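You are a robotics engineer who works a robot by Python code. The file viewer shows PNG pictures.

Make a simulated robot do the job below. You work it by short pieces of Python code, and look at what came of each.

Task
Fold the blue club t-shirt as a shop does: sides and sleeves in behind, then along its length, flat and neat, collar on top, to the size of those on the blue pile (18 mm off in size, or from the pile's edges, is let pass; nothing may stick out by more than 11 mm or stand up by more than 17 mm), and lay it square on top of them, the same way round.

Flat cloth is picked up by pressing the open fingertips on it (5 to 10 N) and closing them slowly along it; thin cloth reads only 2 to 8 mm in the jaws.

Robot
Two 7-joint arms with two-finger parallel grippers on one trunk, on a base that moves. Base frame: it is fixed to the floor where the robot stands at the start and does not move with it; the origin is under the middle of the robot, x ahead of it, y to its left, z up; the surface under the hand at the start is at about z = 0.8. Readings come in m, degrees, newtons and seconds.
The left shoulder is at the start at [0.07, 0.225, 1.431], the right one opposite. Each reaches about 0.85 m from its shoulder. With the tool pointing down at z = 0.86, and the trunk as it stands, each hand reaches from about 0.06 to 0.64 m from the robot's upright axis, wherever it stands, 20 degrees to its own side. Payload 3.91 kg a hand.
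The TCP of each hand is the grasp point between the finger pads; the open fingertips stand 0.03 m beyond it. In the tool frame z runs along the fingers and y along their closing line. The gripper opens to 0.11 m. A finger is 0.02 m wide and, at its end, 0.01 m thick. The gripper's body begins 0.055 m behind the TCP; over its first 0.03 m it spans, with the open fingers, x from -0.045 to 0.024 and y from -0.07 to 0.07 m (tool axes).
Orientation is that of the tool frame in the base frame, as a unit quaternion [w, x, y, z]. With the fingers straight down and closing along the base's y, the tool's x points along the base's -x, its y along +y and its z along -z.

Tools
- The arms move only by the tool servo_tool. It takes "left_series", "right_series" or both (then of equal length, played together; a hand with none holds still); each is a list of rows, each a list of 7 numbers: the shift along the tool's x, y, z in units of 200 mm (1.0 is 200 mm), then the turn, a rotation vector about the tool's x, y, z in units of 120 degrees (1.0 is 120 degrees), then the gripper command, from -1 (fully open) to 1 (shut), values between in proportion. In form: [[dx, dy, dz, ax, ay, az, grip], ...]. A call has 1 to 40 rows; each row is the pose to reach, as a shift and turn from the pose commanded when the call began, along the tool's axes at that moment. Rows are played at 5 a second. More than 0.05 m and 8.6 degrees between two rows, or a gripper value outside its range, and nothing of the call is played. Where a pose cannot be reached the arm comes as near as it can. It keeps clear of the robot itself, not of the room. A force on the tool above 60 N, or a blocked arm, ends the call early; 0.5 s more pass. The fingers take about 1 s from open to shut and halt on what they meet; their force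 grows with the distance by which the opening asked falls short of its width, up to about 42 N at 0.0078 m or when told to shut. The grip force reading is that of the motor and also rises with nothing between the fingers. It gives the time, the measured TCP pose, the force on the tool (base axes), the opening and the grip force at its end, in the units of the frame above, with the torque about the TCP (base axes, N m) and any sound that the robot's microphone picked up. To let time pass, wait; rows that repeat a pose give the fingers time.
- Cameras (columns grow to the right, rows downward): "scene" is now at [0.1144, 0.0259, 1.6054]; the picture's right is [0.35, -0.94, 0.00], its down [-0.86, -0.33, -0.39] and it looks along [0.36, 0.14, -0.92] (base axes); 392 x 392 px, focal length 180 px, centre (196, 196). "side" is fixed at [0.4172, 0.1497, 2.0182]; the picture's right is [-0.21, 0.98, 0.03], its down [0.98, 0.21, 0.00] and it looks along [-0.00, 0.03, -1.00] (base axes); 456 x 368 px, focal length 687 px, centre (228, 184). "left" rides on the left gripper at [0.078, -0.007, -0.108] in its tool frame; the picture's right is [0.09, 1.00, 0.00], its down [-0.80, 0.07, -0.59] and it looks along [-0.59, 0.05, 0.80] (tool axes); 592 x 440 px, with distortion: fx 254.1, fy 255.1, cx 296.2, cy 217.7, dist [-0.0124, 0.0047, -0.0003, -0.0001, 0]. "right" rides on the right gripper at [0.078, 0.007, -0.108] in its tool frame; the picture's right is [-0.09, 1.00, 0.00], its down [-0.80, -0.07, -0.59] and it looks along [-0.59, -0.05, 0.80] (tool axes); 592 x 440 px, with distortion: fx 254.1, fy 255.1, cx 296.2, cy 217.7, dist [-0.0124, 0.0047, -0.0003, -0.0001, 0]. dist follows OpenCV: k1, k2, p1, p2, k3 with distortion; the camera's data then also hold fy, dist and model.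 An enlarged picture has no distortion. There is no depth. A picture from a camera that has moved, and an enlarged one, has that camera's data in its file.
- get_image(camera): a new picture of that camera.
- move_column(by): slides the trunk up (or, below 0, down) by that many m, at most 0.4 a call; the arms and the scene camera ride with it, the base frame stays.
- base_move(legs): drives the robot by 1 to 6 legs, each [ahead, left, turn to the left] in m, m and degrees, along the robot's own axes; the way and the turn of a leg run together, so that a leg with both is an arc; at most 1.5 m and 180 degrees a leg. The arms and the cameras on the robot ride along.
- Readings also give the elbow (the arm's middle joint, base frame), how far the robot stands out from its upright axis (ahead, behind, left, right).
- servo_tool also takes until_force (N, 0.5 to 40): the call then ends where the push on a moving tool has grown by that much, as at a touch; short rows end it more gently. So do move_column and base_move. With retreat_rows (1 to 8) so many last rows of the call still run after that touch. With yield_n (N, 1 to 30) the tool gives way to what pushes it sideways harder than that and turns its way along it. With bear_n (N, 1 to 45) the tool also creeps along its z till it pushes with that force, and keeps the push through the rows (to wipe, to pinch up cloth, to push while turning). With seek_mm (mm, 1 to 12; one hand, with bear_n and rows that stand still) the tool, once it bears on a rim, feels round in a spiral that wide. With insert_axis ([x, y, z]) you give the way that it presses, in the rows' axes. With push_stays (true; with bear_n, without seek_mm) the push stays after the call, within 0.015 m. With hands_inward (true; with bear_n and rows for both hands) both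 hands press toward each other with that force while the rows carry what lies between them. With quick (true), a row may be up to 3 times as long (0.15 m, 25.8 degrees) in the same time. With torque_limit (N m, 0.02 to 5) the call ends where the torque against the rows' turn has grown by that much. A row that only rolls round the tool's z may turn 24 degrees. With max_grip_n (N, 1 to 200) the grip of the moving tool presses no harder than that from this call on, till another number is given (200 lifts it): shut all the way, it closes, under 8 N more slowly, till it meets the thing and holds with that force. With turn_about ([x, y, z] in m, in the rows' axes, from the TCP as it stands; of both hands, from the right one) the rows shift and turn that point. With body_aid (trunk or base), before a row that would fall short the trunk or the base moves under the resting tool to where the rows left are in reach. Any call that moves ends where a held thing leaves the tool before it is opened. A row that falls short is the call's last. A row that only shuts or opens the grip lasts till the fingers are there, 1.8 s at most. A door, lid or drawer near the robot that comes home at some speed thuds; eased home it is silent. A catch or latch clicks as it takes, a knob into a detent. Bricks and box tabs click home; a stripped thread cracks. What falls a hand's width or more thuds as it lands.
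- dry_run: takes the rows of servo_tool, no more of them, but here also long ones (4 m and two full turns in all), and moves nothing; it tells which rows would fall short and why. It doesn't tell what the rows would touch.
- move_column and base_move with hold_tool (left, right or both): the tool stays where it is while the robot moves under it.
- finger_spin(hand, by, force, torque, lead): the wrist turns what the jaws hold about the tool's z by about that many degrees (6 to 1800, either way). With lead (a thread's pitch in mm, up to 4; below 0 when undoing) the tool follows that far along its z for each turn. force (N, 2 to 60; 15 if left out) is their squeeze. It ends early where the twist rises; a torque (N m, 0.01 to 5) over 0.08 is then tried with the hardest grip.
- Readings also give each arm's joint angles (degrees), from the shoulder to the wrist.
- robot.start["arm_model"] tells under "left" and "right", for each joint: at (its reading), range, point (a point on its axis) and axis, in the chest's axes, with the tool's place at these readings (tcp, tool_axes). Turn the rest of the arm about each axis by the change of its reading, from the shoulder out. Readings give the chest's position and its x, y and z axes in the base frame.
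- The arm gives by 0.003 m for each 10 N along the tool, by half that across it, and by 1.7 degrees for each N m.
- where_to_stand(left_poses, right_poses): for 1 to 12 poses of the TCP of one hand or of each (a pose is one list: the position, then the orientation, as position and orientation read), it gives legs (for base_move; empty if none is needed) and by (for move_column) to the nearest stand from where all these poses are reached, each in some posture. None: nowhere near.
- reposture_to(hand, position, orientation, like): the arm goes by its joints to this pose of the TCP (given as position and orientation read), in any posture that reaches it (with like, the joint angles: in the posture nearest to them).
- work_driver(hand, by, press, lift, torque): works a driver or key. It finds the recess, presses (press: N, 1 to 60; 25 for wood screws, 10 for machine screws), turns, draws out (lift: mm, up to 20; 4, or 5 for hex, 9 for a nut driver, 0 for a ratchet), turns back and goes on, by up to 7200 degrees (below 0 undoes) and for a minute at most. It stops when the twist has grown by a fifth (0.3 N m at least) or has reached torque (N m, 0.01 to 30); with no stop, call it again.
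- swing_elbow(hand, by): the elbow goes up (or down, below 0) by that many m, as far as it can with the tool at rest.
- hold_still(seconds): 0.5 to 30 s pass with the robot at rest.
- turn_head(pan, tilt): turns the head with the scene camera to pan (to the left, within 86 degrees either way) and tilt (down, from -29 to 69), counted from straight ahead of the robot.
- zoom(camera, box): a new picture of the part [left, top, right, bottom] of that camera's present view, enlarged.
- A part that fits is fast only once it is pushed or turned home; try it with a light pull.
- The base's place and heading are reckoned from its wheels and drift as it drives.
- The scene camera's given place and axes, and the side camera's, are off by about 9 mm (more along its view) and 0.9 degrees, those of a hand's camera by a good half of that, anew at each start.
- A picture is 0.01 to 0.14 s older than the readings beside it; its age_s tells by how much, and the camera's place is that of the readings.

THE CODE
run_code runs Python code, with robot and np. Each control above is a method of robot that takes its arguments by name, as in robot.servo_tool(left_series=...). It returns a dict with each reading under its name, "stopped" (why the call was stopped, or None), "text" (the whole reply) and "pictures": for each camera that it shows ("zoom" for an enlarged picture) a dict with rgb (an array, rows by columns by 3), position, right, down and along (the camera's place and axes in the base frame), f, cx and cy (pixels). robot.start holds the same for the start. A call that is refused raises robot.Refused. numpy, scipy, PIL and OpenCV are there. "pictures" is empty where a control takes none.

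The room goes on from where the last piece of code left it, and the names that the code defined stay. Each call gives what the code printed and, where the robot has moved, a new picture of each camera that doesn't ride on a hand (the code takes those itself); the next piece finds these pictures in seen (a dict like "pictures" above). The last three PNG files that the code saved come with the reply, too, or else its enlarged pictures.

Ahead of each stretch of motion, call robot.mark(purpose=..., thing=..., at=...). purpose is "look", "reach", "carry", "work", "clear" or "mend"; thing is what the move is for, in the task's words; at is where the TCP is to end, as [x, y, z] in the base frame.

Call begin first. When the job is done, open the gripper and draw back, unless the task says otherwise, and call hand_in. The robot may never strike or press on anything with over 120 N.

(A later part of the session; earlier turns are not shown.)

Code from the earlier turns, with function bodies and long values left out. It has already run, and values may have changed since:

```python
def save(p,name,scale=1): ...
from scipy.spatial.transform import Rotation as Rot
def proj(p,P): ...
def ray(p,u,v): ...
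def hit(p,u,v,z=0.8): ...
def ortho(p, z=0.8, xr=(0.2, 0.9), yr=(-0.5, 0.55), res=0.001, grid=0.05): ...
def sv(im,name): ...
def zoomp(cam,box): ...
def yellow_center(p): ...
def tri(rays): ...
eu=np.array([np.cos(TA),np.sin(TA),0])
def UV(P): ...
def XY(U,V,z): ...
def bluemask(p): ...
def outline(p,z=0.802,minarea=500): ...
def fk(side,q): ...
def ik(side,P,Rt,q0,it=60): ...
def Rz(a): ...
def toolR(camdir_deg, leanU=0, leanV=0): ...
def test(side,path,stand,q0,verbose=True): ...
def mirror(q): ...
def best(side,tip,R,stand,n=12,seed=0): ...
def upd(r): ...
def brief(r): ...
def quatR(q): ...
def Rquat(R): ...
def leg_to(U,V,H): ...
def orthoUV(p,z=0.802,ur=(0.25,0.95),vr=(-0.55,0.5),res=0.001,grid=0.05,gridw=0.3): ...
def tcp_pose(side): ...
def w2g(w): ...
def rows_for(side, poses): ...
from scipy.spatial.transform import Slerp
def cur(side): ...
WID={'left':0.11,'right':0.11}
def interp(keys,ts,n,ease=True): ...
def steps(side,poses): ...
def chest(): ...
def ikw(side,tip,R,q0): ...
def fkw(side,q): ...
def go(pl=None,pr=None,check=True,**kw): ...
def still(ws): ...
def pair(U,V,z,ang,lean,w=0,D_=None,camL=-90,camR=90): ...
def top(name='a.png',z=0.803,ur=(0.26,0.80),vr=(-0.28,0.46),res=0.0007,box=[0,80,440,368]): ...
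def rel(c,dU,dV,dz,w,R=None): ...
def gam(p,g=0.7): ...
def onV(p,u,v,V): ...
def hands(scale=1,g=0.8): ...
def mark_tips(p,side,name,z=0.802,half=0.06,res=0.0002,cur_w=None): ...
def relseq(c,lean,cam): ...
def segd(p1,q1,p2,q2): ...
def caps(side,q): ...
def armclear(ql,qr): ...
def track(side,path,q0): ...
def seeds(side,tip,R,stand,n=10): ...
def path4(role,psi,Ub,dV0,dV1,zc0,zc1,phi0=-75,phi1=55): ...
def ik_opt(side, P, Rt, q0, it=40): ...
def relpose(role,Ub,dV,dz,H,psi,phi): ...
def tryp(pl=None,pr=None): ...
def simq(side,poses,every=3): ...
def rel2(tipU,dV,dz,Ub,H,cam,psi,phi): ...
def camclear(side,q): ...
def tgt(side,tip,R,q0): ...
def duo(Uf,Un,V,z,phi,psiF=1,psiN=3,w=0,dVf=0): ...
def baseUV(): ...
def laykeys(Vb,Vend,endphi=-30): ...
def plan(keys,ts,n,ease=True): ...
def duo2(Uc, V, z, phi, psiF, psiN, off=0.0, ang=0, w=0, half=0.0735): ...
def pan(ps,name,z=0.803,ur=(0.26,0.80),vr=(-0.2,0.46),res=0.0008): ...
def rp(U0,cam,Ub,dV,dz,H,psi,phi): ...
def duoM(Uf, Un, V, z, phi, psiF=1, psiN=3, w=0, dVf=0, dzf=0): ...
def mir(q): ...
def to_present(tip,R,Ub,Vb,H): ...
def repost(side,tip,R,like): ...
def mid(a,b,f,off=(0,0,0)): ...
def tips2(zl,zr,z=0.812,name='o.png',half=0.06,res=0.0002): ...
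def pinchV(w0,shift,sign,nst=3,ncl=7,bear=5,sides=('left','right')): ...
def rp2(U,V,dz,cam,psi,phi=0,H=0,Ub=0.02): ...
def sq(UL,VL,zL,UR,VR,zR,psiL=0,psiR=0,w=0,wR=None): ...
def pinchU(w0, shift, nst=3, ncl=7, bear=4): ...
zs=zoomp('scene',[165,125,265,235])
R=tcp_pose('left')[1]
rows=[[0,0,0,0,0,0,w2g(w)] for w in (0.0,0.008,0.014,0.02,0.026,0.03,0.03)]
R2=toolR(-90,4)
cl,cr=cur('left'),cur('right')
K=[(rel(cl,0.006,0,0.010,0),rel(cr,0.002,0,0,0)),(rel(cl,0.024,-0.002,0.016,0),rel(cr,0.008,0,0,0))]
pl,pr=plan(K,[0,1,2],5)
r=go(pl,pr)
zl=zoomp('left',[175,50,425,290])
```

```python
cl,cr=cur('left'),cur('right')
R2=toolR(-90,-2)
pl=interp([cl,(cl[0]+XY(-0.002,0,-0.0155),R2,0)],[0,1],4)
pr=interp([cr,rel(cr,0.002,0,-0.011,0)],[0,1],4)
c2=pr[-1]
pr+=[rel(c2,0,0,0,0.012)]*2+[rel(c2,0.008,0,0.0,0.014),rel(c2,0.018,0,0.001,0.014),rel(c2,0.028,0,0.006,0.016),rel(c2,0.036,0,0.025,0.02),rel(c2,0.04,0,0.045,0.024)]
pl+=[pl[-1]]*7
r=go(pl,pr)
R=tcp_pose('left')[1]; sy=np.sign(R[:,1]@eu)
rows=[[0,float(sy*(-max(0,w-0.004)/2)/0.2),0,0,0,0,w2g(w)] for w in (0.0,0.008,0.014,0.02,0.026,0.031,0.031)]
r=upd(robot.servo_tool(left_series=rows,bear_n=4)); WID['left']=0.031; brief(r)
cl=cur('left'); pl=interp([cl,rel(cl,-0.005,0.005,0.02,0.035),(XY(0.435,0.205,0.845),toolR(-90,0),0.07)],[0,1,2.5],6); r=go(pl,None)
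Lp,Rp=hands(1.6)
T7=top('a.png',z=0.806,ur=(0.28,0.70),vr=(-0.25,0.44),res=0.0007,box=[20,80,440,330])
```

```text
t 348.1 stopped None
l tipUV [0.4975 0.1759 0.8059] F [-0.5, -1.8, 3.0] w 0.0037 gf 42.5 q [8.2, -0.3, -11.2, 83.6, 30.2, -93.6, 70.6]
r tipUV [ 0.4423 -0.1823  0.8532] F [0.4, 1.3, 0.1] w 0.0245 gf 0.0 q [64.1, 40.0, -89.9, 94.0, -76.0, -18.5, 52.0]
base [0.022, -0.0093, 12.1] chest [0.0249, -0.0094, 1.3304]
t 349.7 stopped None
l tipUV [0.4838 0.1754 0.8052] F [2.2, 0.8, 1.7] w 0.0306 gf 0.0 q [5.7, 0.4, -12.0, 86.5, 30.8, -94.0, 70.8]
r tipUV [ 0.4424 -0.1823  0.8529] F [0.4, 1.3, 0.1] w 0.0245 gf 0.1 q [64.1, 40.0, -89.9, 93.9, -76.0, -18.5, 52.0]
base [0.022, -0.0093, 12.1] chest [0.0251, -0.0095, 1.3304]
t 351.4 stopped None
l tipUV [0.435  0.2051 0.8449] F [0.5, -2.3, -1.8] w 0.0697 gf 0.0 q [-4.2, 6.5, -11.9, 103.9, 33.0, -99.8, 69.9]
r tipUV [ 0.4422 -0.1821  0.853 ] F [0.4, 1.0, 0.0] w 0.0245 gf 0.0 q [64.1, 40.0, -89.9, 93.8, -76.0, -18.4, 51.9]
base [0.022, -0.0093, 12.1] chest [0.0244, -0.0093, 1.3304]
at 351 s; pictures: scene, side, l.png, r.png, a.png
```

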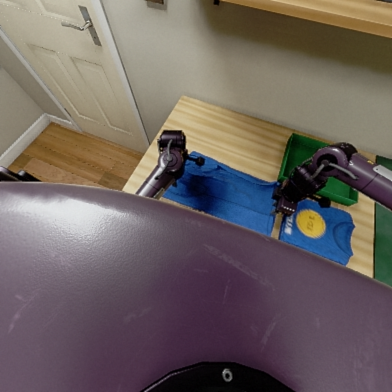

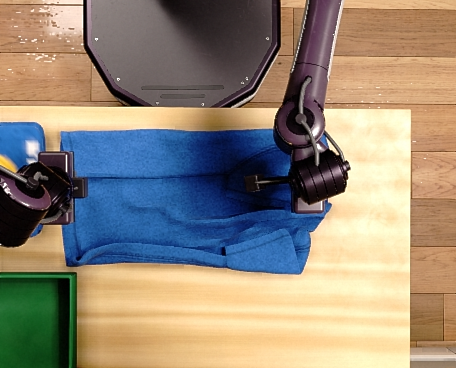

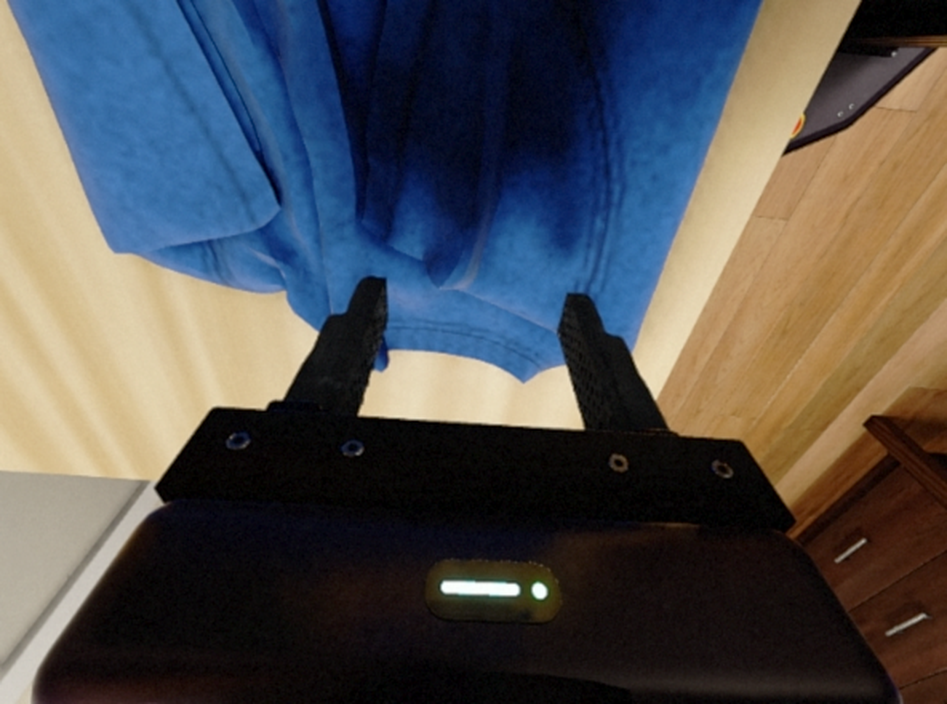

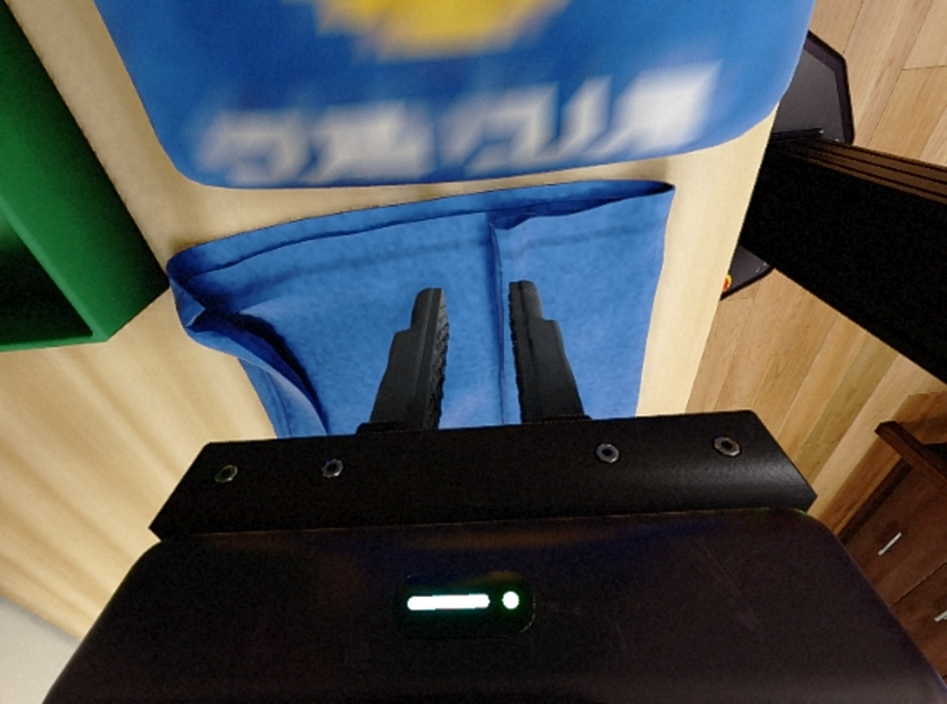

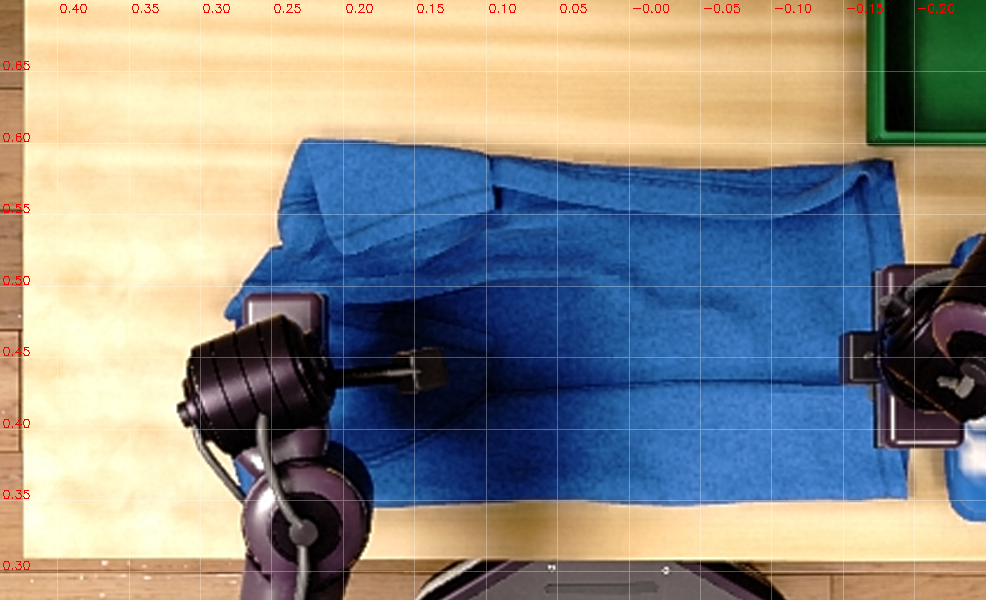

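```python
cl=cur('left'); pl=interp([cl,(XY(0.425,0.188,0.825),toolR(-90,0),0.08),(XY(0.425,0.184,0.808),toolR(-90,0),0.08)],[0,1,1.7],5); r=go(pl,None)
R=tcp_pose('left')[1]; sy=np.sign(R[:,1]@eu)
rows=[[0,float(sy*(-(w-0.08)*0.3)/0.2),0,0,0,0,w2g(w)] for w in (0.08,0.08,0.086,0.092,0.098,0.104,0.108,0.108)]
r=upd(robot.servo_tool(left_series=rows,bear_n=4)); WID['left']=0.108; brief(r)
cl=cur('left'); cr=cur('right')
pl=interp([cl,rel(cl,0,0,0.025,0.108),(XY(0.48,0.18,0.855),toolR(-90,2),0.06),(XY(0.535,0.178,0.848),toolR(-90,4),0.03)],[0,1,2.2,3.4],10)
pr=interp([cr,(XY(0.51,-0.17,0.865),toolR(-90,6),0.028),(XY(0.562,-0.16,0.852),toolR(-90,14),0.028)],[0,1,2],10)
if tryp(pl,pr):
    robot.mark(purpose='mend',thing='blue club t-shirt: fold the far side and sleeve in again',at=[float(x) for x in XY(0.535,0.178,0.835)])
    r=go(pl,pr)
Lp,Rp=hands(1.6)
T7=top('a.png',z=0.806,ur=(0.28,0.70),vr=(-0.25,0.44),res=0.0007,box=[20,80,440,330])
```

```text
t 352.8 stopped None
l tipUV [0.4248 0.1842 0.8082] F [-0.9, -2.6, -1.2] w 0.0799 gf 0.1 q [-6.3, 3.3, -13.0, 99.9, 33.3, -93.4, 69.7]
r tipUV [ 0.4425 -0.1826  0.8533] F [0.2, 0.8, -0.2] w 0.0245 gf 0.1 q [64.1, 40.0, -89.9, 93.9, -76.1, -18.4, 51.9]
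base [0.022, -0.0093, 12.1] chest [0.0248, -0.0095, 1.3304]
t 354.6 stopped None
l tipUV [0.4167 0.1839 0.8045] F [1.2, -0.4, 4.3] w 0.1081 gf 0.0 q [-7.9, 3.3, -13.1, 100.7, 33.6, -92.5, 69.6]
r tipUV [ 0.4424 -0.1826  0.8532] F [0.3, 0.7, 0.0] w 0.0245 gf 0.1 q [64.1, 40.0, -89.9, 93.8, -76.1, -18.4, 51.9]
base [0.022, -0.0093, 12.1] chest [0.0246, -0.0096, 1.3304]
L steps [0.026 0.627]
R steps [0.016 2.01 ]
every row is in reach
t 357.1 stopped None
l tipUV [0.5347 0.1782 0.8469] F [-3.5, -1.8, 2.6] w 0.0299 gf 0.1 q [11.5, 0.3, -11.4, 86.4, 31.1, -94.2, 69.9]
r tipUV [ 0.5617 -0.1595  0.8521] F [-1.4, -2.7, 0.7] w 0.0275 gf 0.1 q [66.8, 33.5, -92.2, 82.7, -61.2, -27.5, 42.6]
base [0.022, -0.0093, 12.1] chest [0.026, -0.0092, 1.3304]
at 357 s; pictures: scene, side, l.png, r.png, a.png
```

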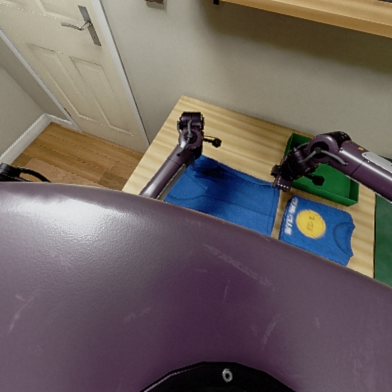

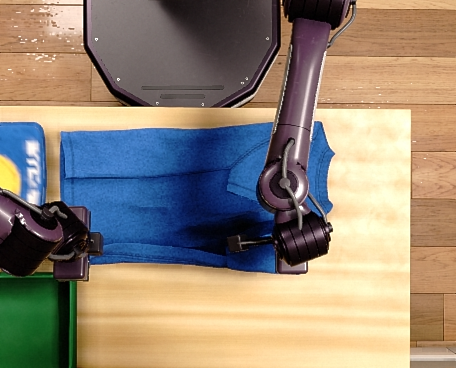

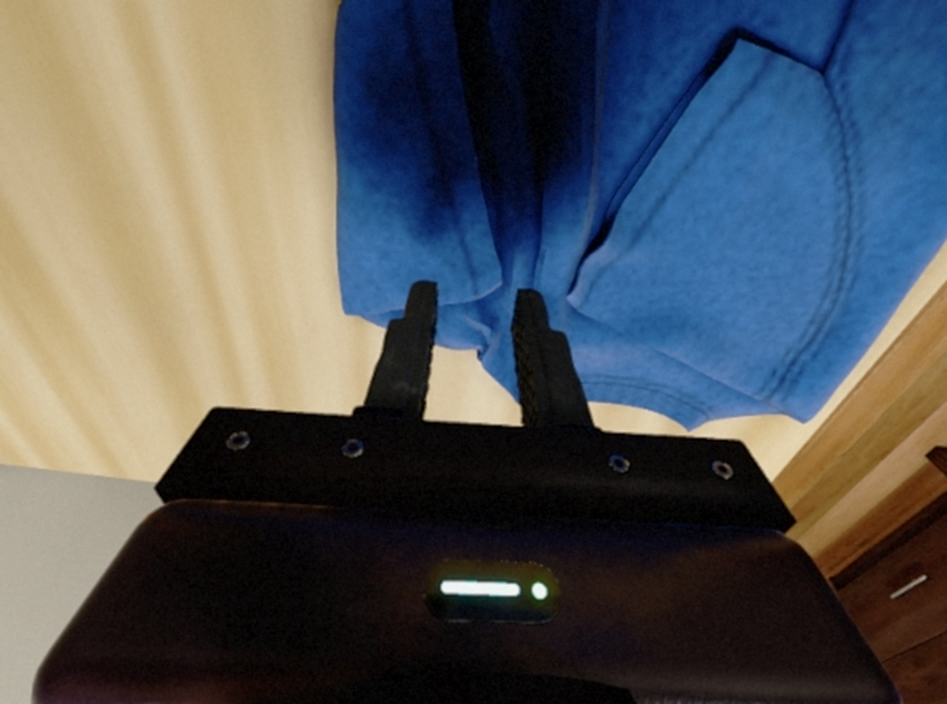

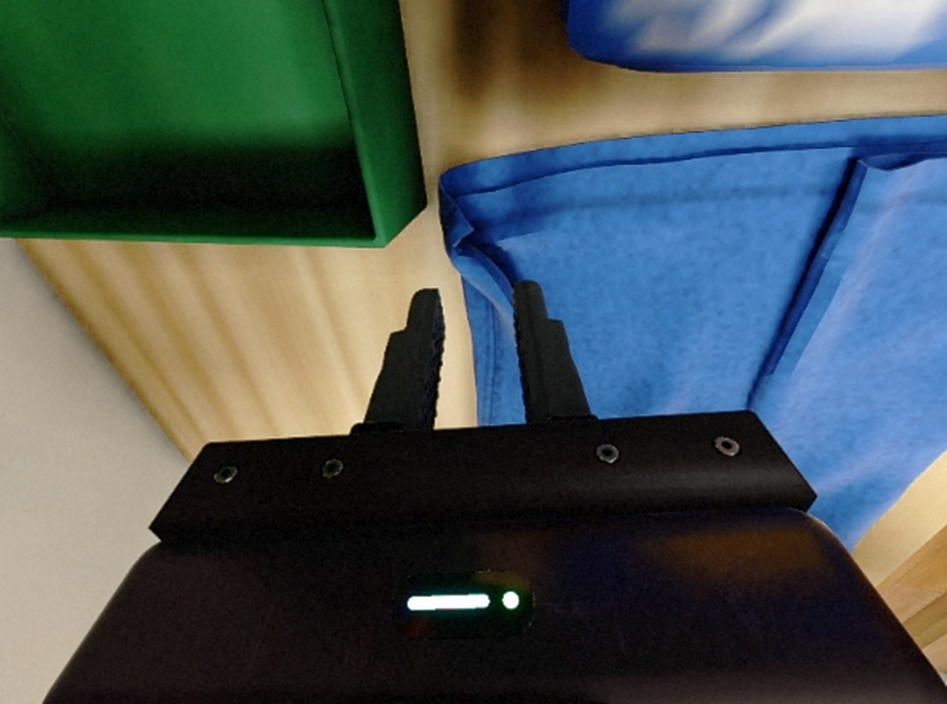

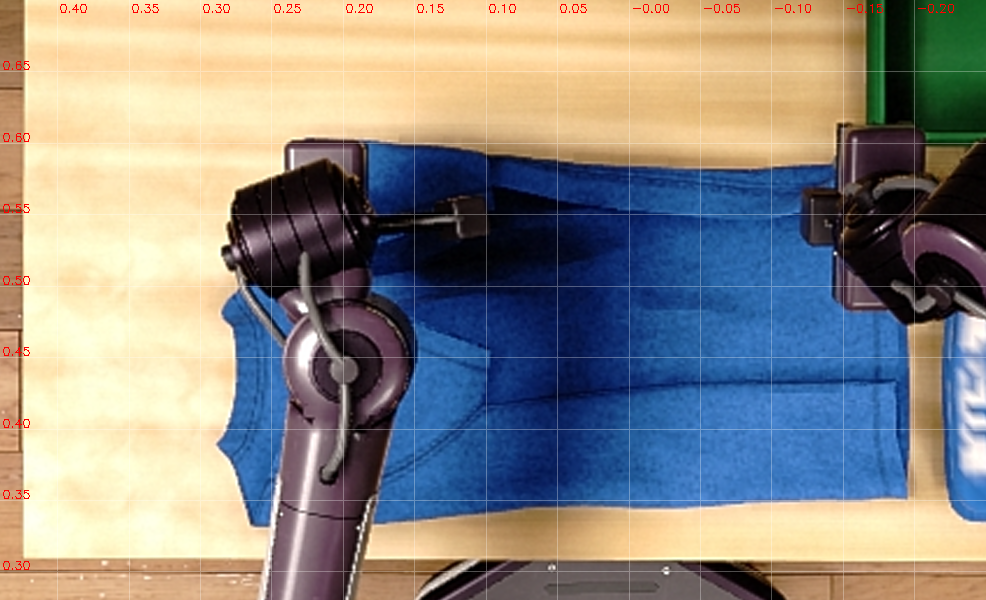

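```python
zl=zoomp('left',[190,90,400,270]); zr=zoomp('right',[230,80,370,220])
save(gam(zl,0.5),'l.png',1.9); save(gam(zr,0.6),'r.png',1.7)
tips2(gam(zl,0.7),gam(zr,0.8),z=0.808)
```

```text
at 357 s; pictures: l.png, r.png, o.png
```

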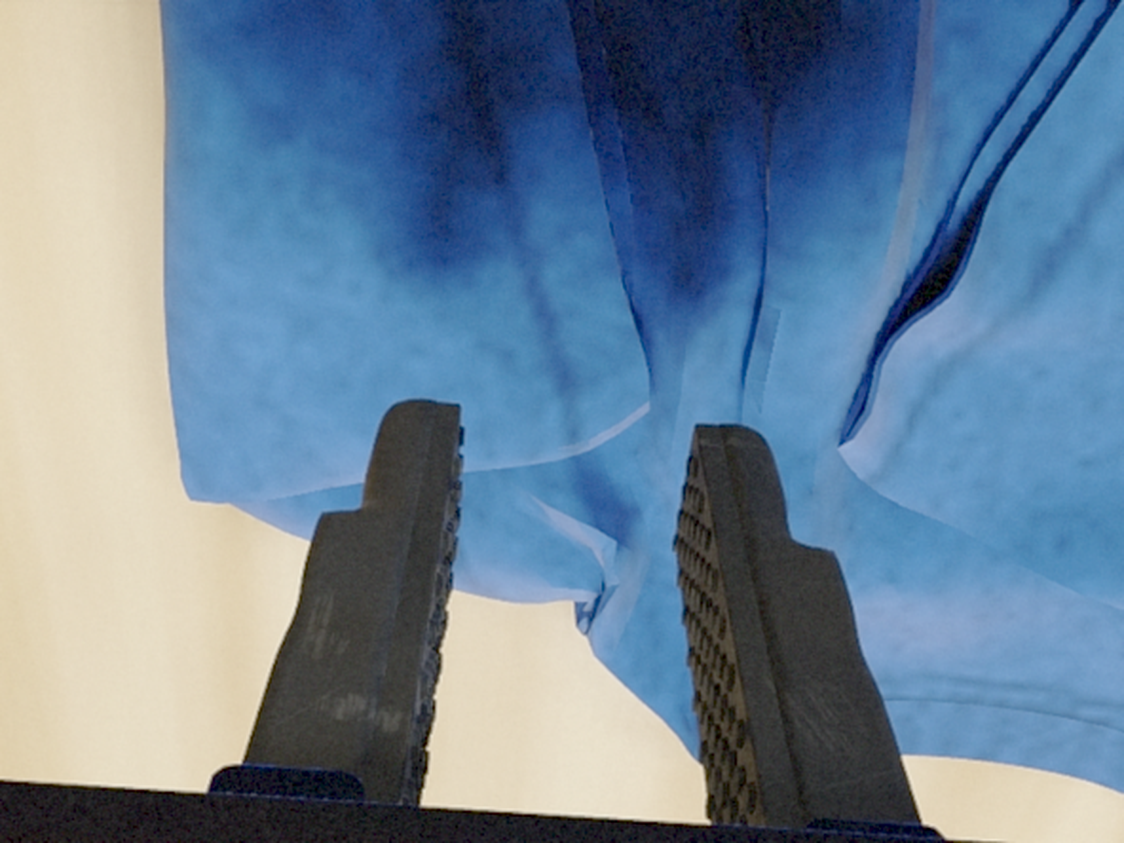

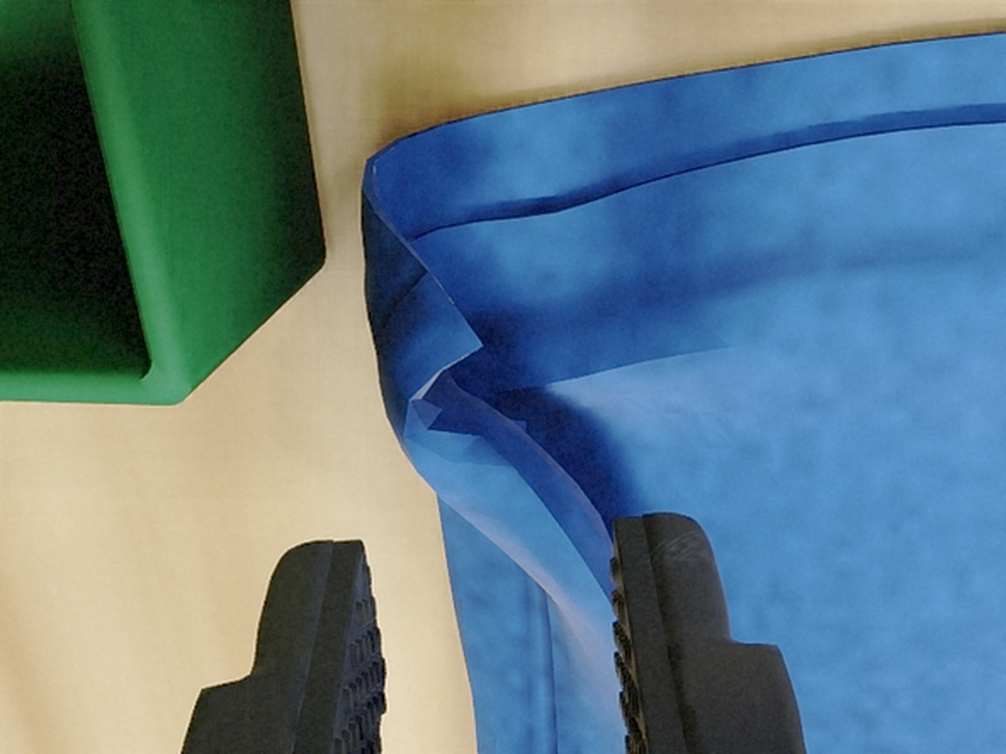

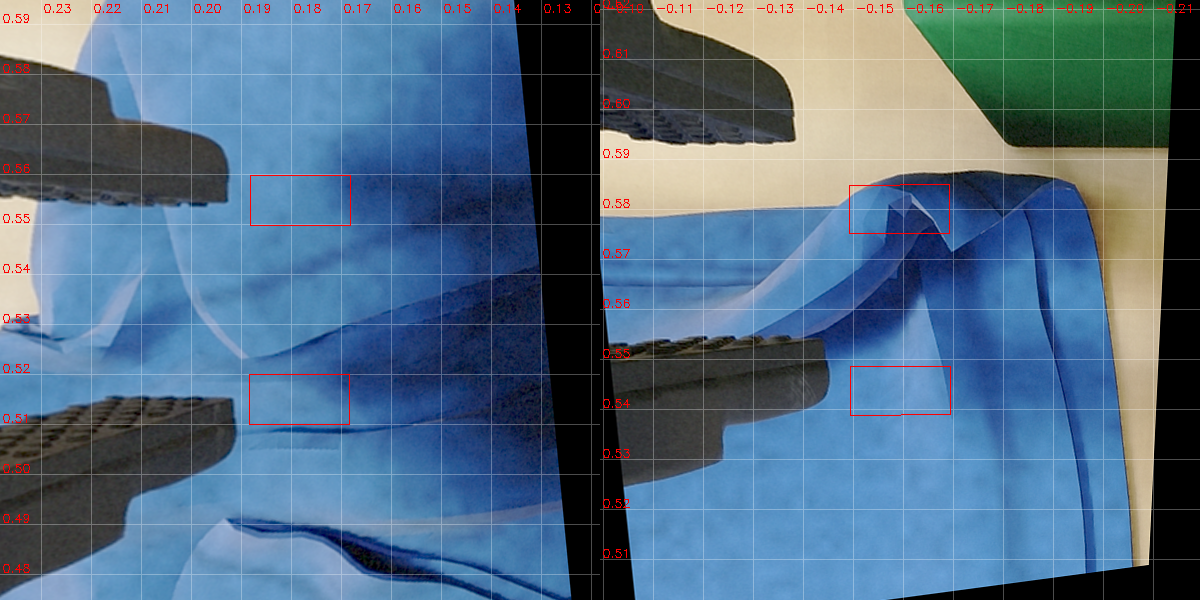

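```python
b=UV(hit(zr,325/1.7,260/1.7,0.8005)); print('tray foot corner',b,[ (z,np.round(UV(hit(zr,180/1.7,403/1.7,z))[:2],3)) for z in (0.85,0.86,0.87)])
K=[sq(0.536,0.176,0.808,0.572,-0.160,0.809,-4,2,w=0.03,wR=0.038)]
pl,pr=plan(K,[0,1],5)
if tryp(pl,pr):
    r=go(pl,pr)
    R=tcp_pose('left')[1]; sy=np.sign(R[:,1]@eu)
    rows=[[0,float(sy*((0.03-w)/2*0.9)/0.2),0,0,0,0,w2g(w)] for w in (0.03,0.03,0.026,0.022,0.018,0.014,0.013)]
    r=upd(robot.servo_tool(left_series=rows,bear_n=3)); WID['left']=0.013; brief(r)
    zl=zoomp('left',[220,100,380,260]); zr=zoomp('right',[220,100,380,240])
    save(gam(zl,0.4),'l.png',1.7); save(gam(zr,0.55),'r.png',1.7)
```

```text
tray foot corner [ 0.5959 -0.1792  0.8005] [(0.85, array([ 0.596, -0.179])), (0.86, array([ 0.59 , -0.183])), (0.87, array([ 0.585, -0.187]))]
L steps [0.009 1.709]
R steps [0.01  2.665]
every row is in reach
t 358.5 stopped None
l tipUV [0.5364 0.1762 0.8075] F [-1.8, -2.5, -1.4] w 0.0299 gf 0.1 q [17.2, -1.8, -10.0, 72.5, 29.7, -93.7, 70.6]
r tipUV [ 0.5722 -0.159   0.8086] F [0.2, 0.1, 1.1] w 0.0384 gf 0.1 q [65.8, 21.0, -92.3, 56.9, -66.2, -13.7, 33.6]
base [0.022, -0.0093, 12.1] chest [0.0262, -0.0087, 1.3304]
t 360.4 stopped None
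l tipUV [0.5431 0.1759 0.8051] F [-3.8, -2.0, 4.3] w 0.0129 gf 0.1 q [18.8, -2.4, -9.2, 69.9, 29.2, -92.7, 70.5]
r tipUV [ 0.572  -0.1598  0.809 ] F [0.3, 0.3, 0.7] w 0.0384 gf 0.0 q [65.8, 21.1, -92.3, 56.9, -66.1, -13.7, 33.6]
base [0.022, -0.0093, 12.1] chest [0.0253, -0.0091, 1.3305]
at 361 s; pictures: scene, side, l.png, r.png
```

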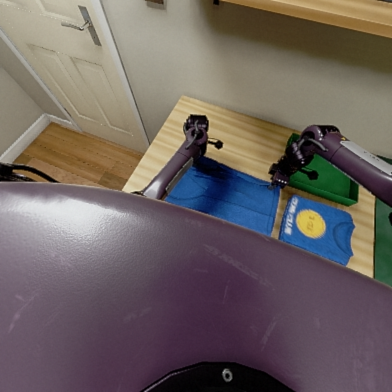

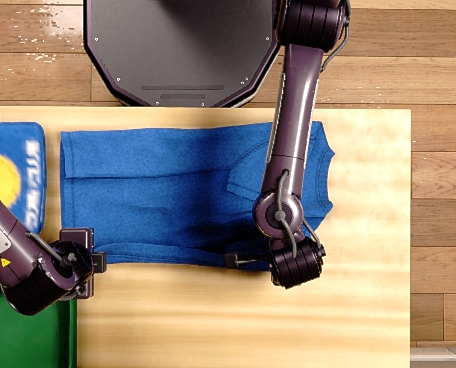

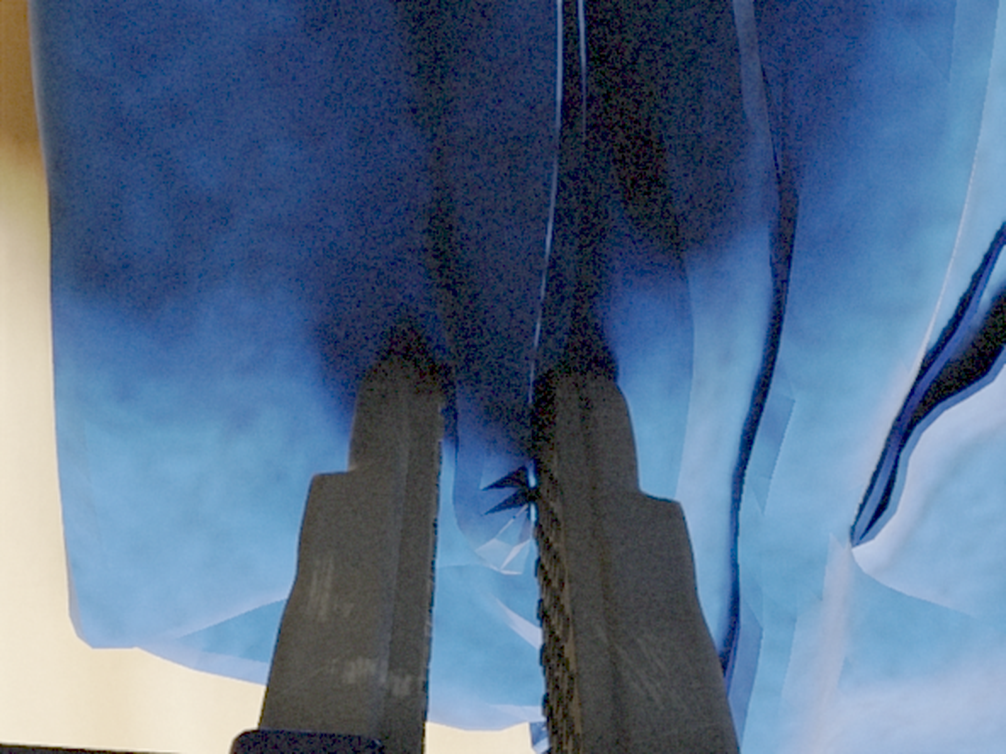

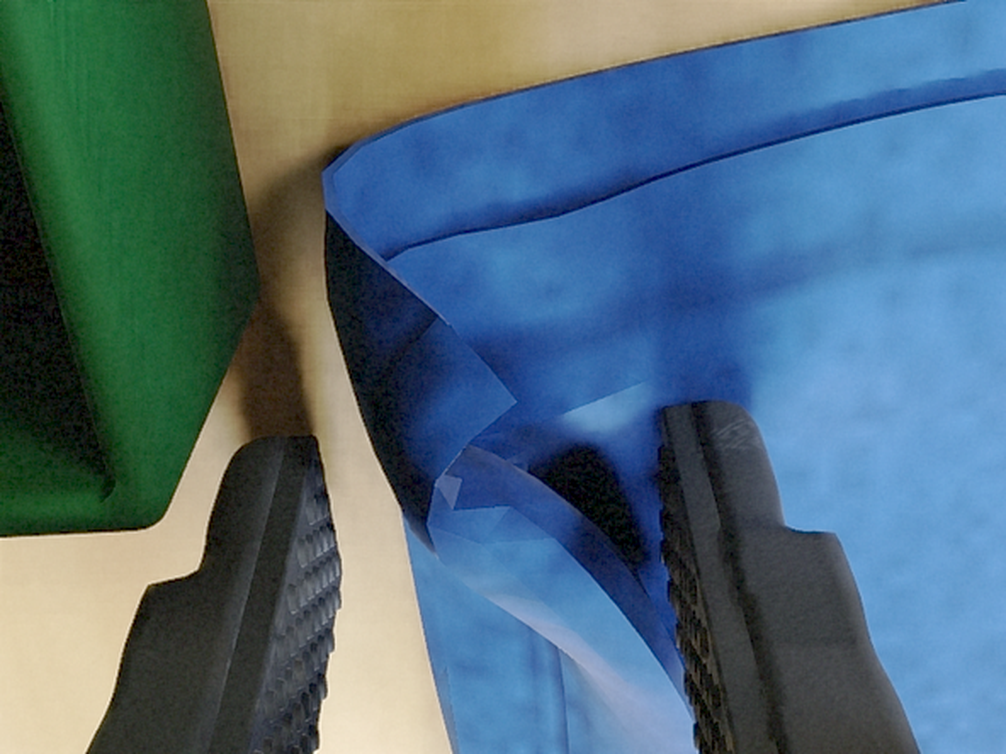

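```python
cl,cr=cur('left'),cur('right')
zl0=UV(cl[0])[2]
pl=[rel(cl,0.001,0,0.0025,0.012),rel(cl,0.002,0,0.0032,0.008),rel(cl,0.003,0,0.0032,0.004),rel(cl,0.004,0,0.0032,0.0)]+[rel(cl,0.004,0,0.0032,0.0)]*4
pr=[rel(cr,0,0,0.0025,w) for w in (0.034,0.027,0.02,0.013,0.006,0,0,0)]
r=go(pl,pr)
cl,cr=cur('left'),cur('right')
K=[(rel(cl,-0.004,0,0.016,0),rel(cr,-0.004,0,0.010,0)),(rel(cl,-0.02,0,0.04,0),rel(cr,-0.015,0,0.02,0))]
pl,pr=plan(K,[0,1,2],6); r=go(pl,pr)
Lp,Rp=hands(1.6,0.6)
T7=top('a.png',z=0.806,ur=(0.28,0.70),vr=(-0.25,0.44),res=0.0007,box=[20,80,440,330])
```

```text
t 362.8 stopped None
l tipUV [0.547  0.1761 0.807 ] F [-0.8, -1.6, -0.6] w 0.0034 gf 13.7 q [19.6, -2.4, -9.2, 69.3, 29.1, -92.9, 70.5]
r tipUV [ 0.5724 -0.1599  0.8117] F [0.3, 0.3, 0.3] w 0.0024 gf 42.2 q [66.1, 21.0, -92.2, 57.1, -66.8, -13.9, 33.9]
base [0.022, -0.0093, 12.1] chest [0.0262, -0.0088, 1.3304]
t 364.7 stopped None
l tipUV [0.5267 0.1762 0.8471] F [1.3, -1.9, -0.2] w 0.0034 gf 14.4 q [16.0, 1.6, -13.7, 81.0, 31.5, -101.4, 71.7]
r tipUV [ 0.557  -0.1598  0.8312] F [0.9, -0.2, 0.9] w 0.0024 gf 41.6 q [67.6, 24.9, -92.3, 65.7, -69.1, -14.8, 38.7]
base [0.022, -0.0093, 12.1] chest [0.0257, -0.009, 1.3302]
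at 365 s; pictures: scene, side, l.png, r.png, a.png
```

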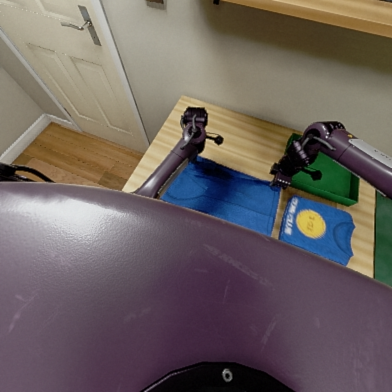

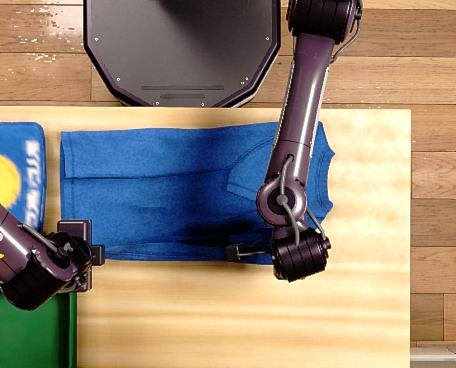

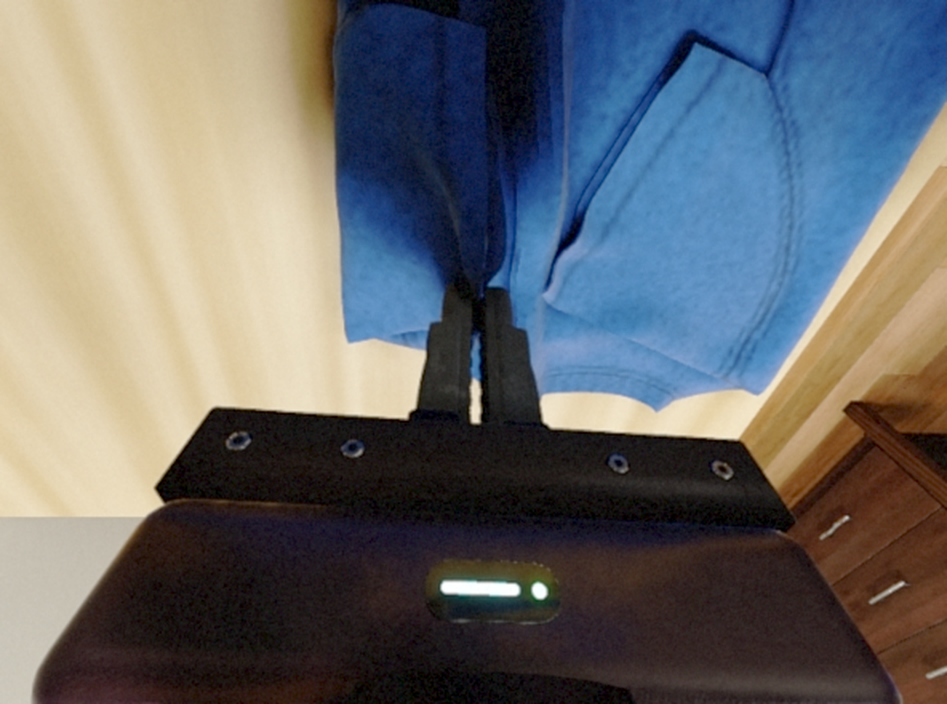

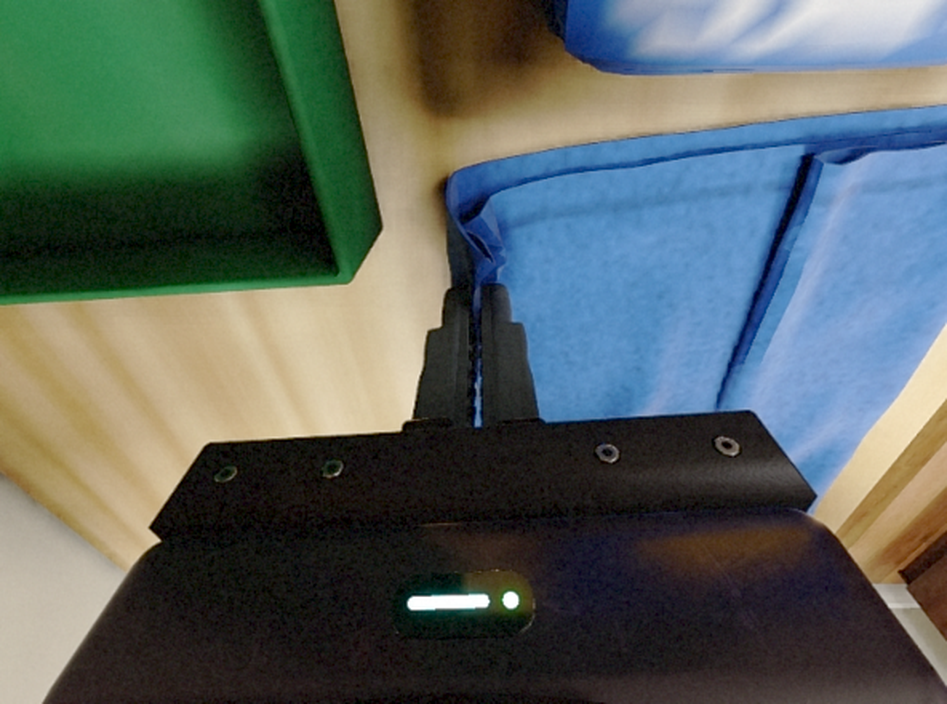

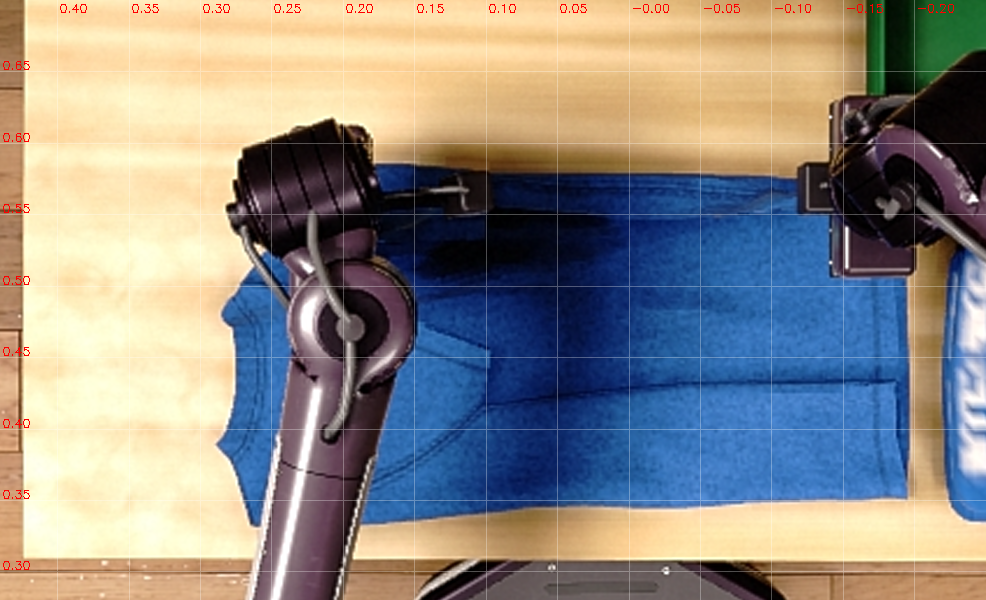

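```python
cl=cur('left')
K=[cl,(XY(0.57,0.174,0.885),toolR(-90,8),0),(XY(0.64,0.168,0.865),toolR(-90,16),0),(XY(0.695,0.168,0.822),toolR(-90,20),0)]
pl=interp(K,[0,1,2,3],14)
if tryp(pl,None):
    r=go(pl,None)
    Lp,Rp=hands(1.6,0.6)
    T7=top('a.png',z=0.806,ur=(0.28,0.74),vr=(-0.25,0.44),res=0.0007,box=[20,80,440,368])
```

```text
L steps [0.018 2.838]
every row is in reach
t 368.4 stopped None
l tipUV [0.6954 0.1674 0.8219] F [-3.1, -0.7, 2.4] w 0.0034 gf 14.3 q [32.6, -9.1, 2.7, 51.5, 20.5, -62.1, 70.8]
r tipUV [ 0.5572 -0.1597  0.8312] F [1.1, 0.0, 1.1] w 0.0024 gf 42.0 q [67.6, 24.9, -92.3, 65.9, -69.1, -14.9, 38.8]
base [0.022, -0.0093, 12.1] chest [0.0266, -0.009, 1.3302]
at 368 s; pictures: scene, side, l.png, r.png, a.png
```

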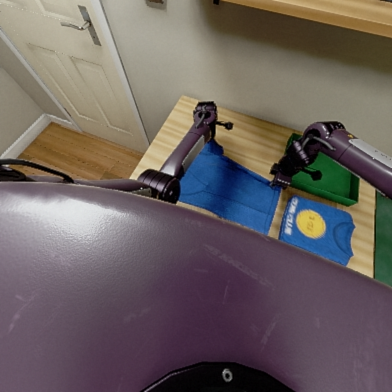

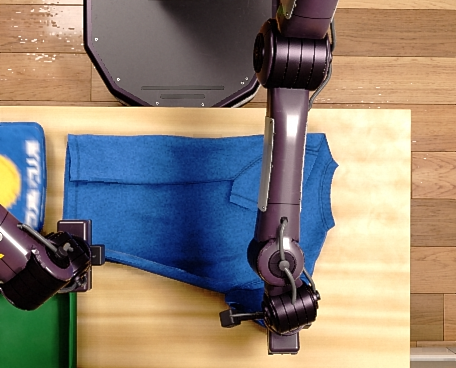

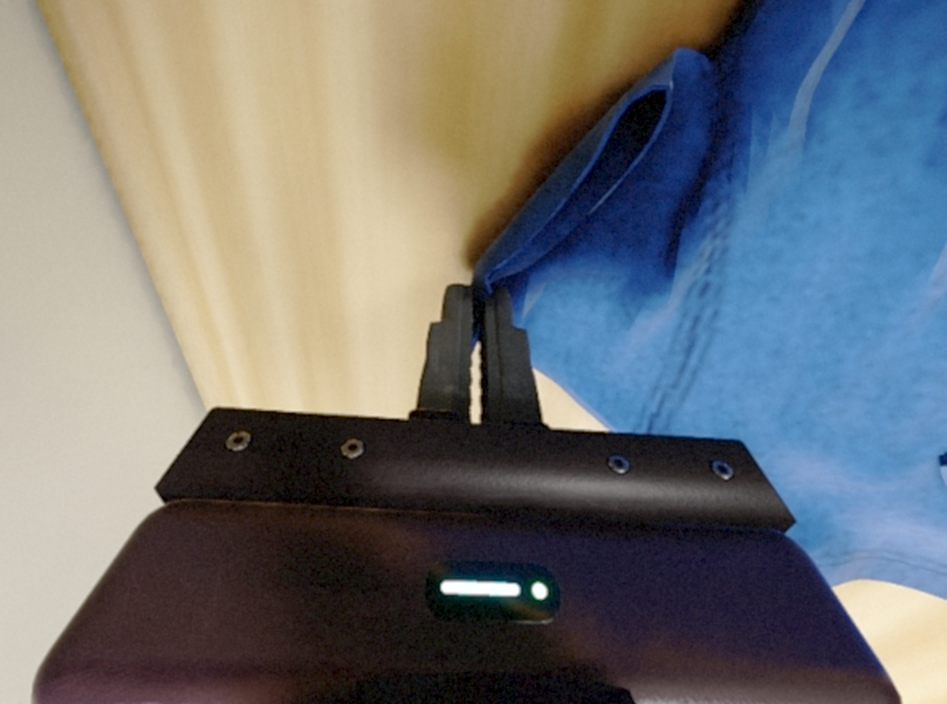

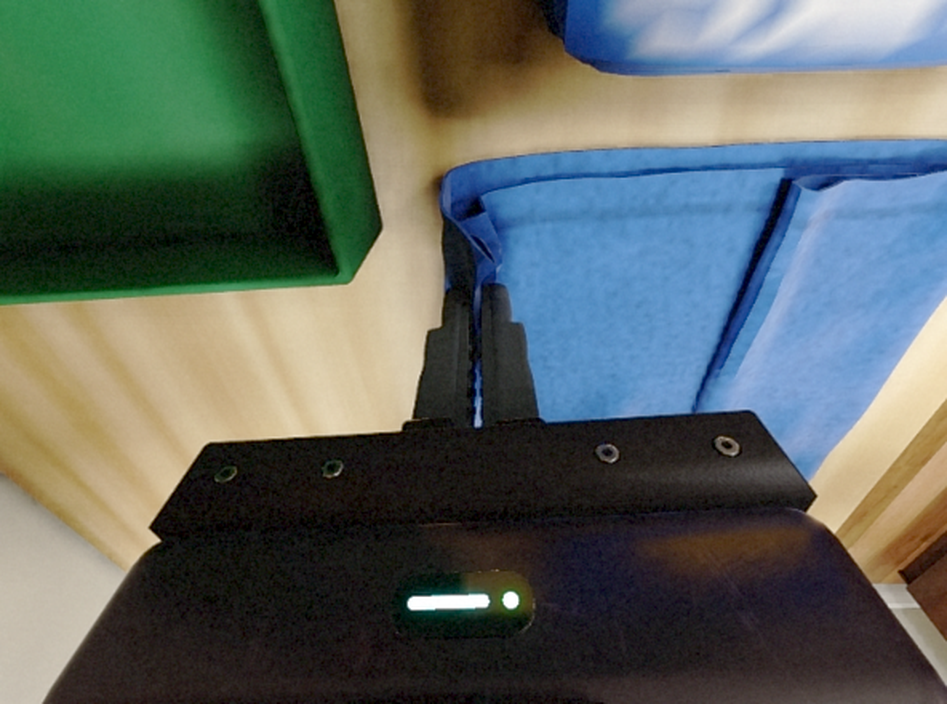

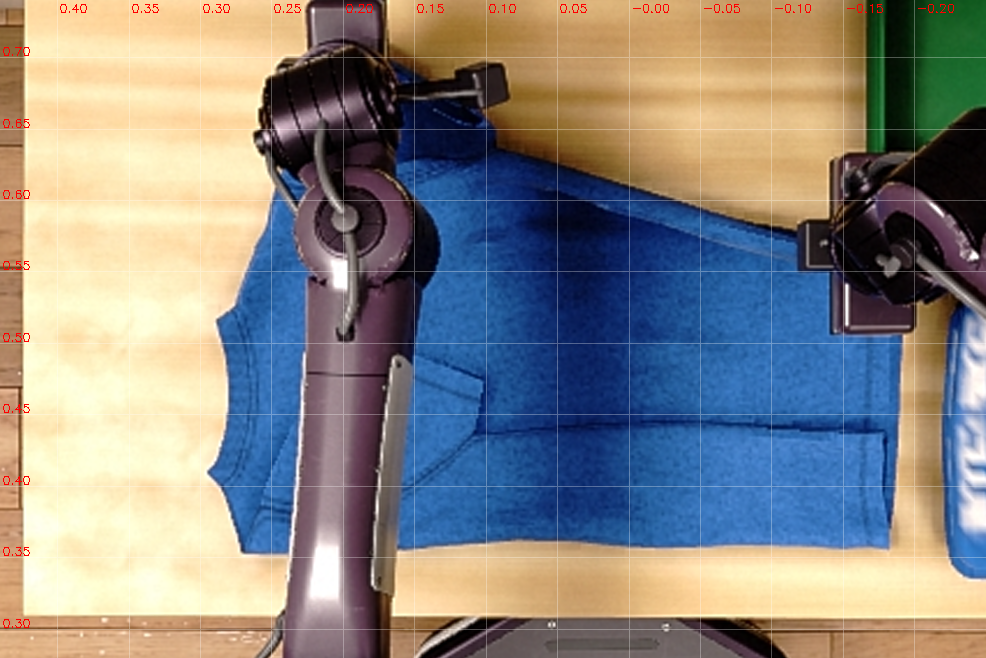

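```python
cl,cr=cur('left'),cur('right')
KL=[cl,(XY(0.63,0.168,0.885),toolR(-90,20),0),(XY(0.54,0.169,0.912),toolR(-90,24),0),(XY(0.46,0.170,0.875),toolR(-90,30),0),(XY(0.418,0.171,0.826),toolR(-90,35),0)]
KR=[cr,(XY(0.553,-0.16,0.838),toolR(-90,8),0),(XY(0.535,-0.161,0.848),toolR(-90,18),0),(XY(0.51,-0.161,0.838),toolR(-90,28),0),(XY(0.494,-0.161,0.822),toolR(-90,33),0)]
pl=interp(KL,[0,1,2,3,3.8],20); pr=interp(KR,[0,1,2,3,3.8],20)
if tryp(pl,pr):
    r=go(pl,pr)
    Lp,Rp=hands(1.6,0.6)
    T7=top('a.png',z=0.806,ur=(0.28,0.66),vr=(-0.25,0.36),res=0.0006,box=[20,80,400,330])
```

```text
L steps [0.021 1.319]
R steps [0.007 2.111]
every row is in reach
t 373.6 stopped None
l tipUV [0.4178 0.1714 0.8257] F [-2.1, -1.8, 0.7] w 0.0034 gf 14.0 q [-34.1, -4.8, -6.9, 116.6, 11.8, -47.0, 79.3]
r tipUV [ 0.495  -0.1607  0.8223] F [-2.0, -3.2, 1.0] w 0.0024 gf 42.0 q [60.2, 45.1, -107.3, 104.1, -23.7, -51.9, 32.1]
base [0.022, -0.0093, 12.1] chest [0.0236, -0.0099, 1.3302]
at 374 s; pictures: scene, side, l.png, r.png, a.png
```

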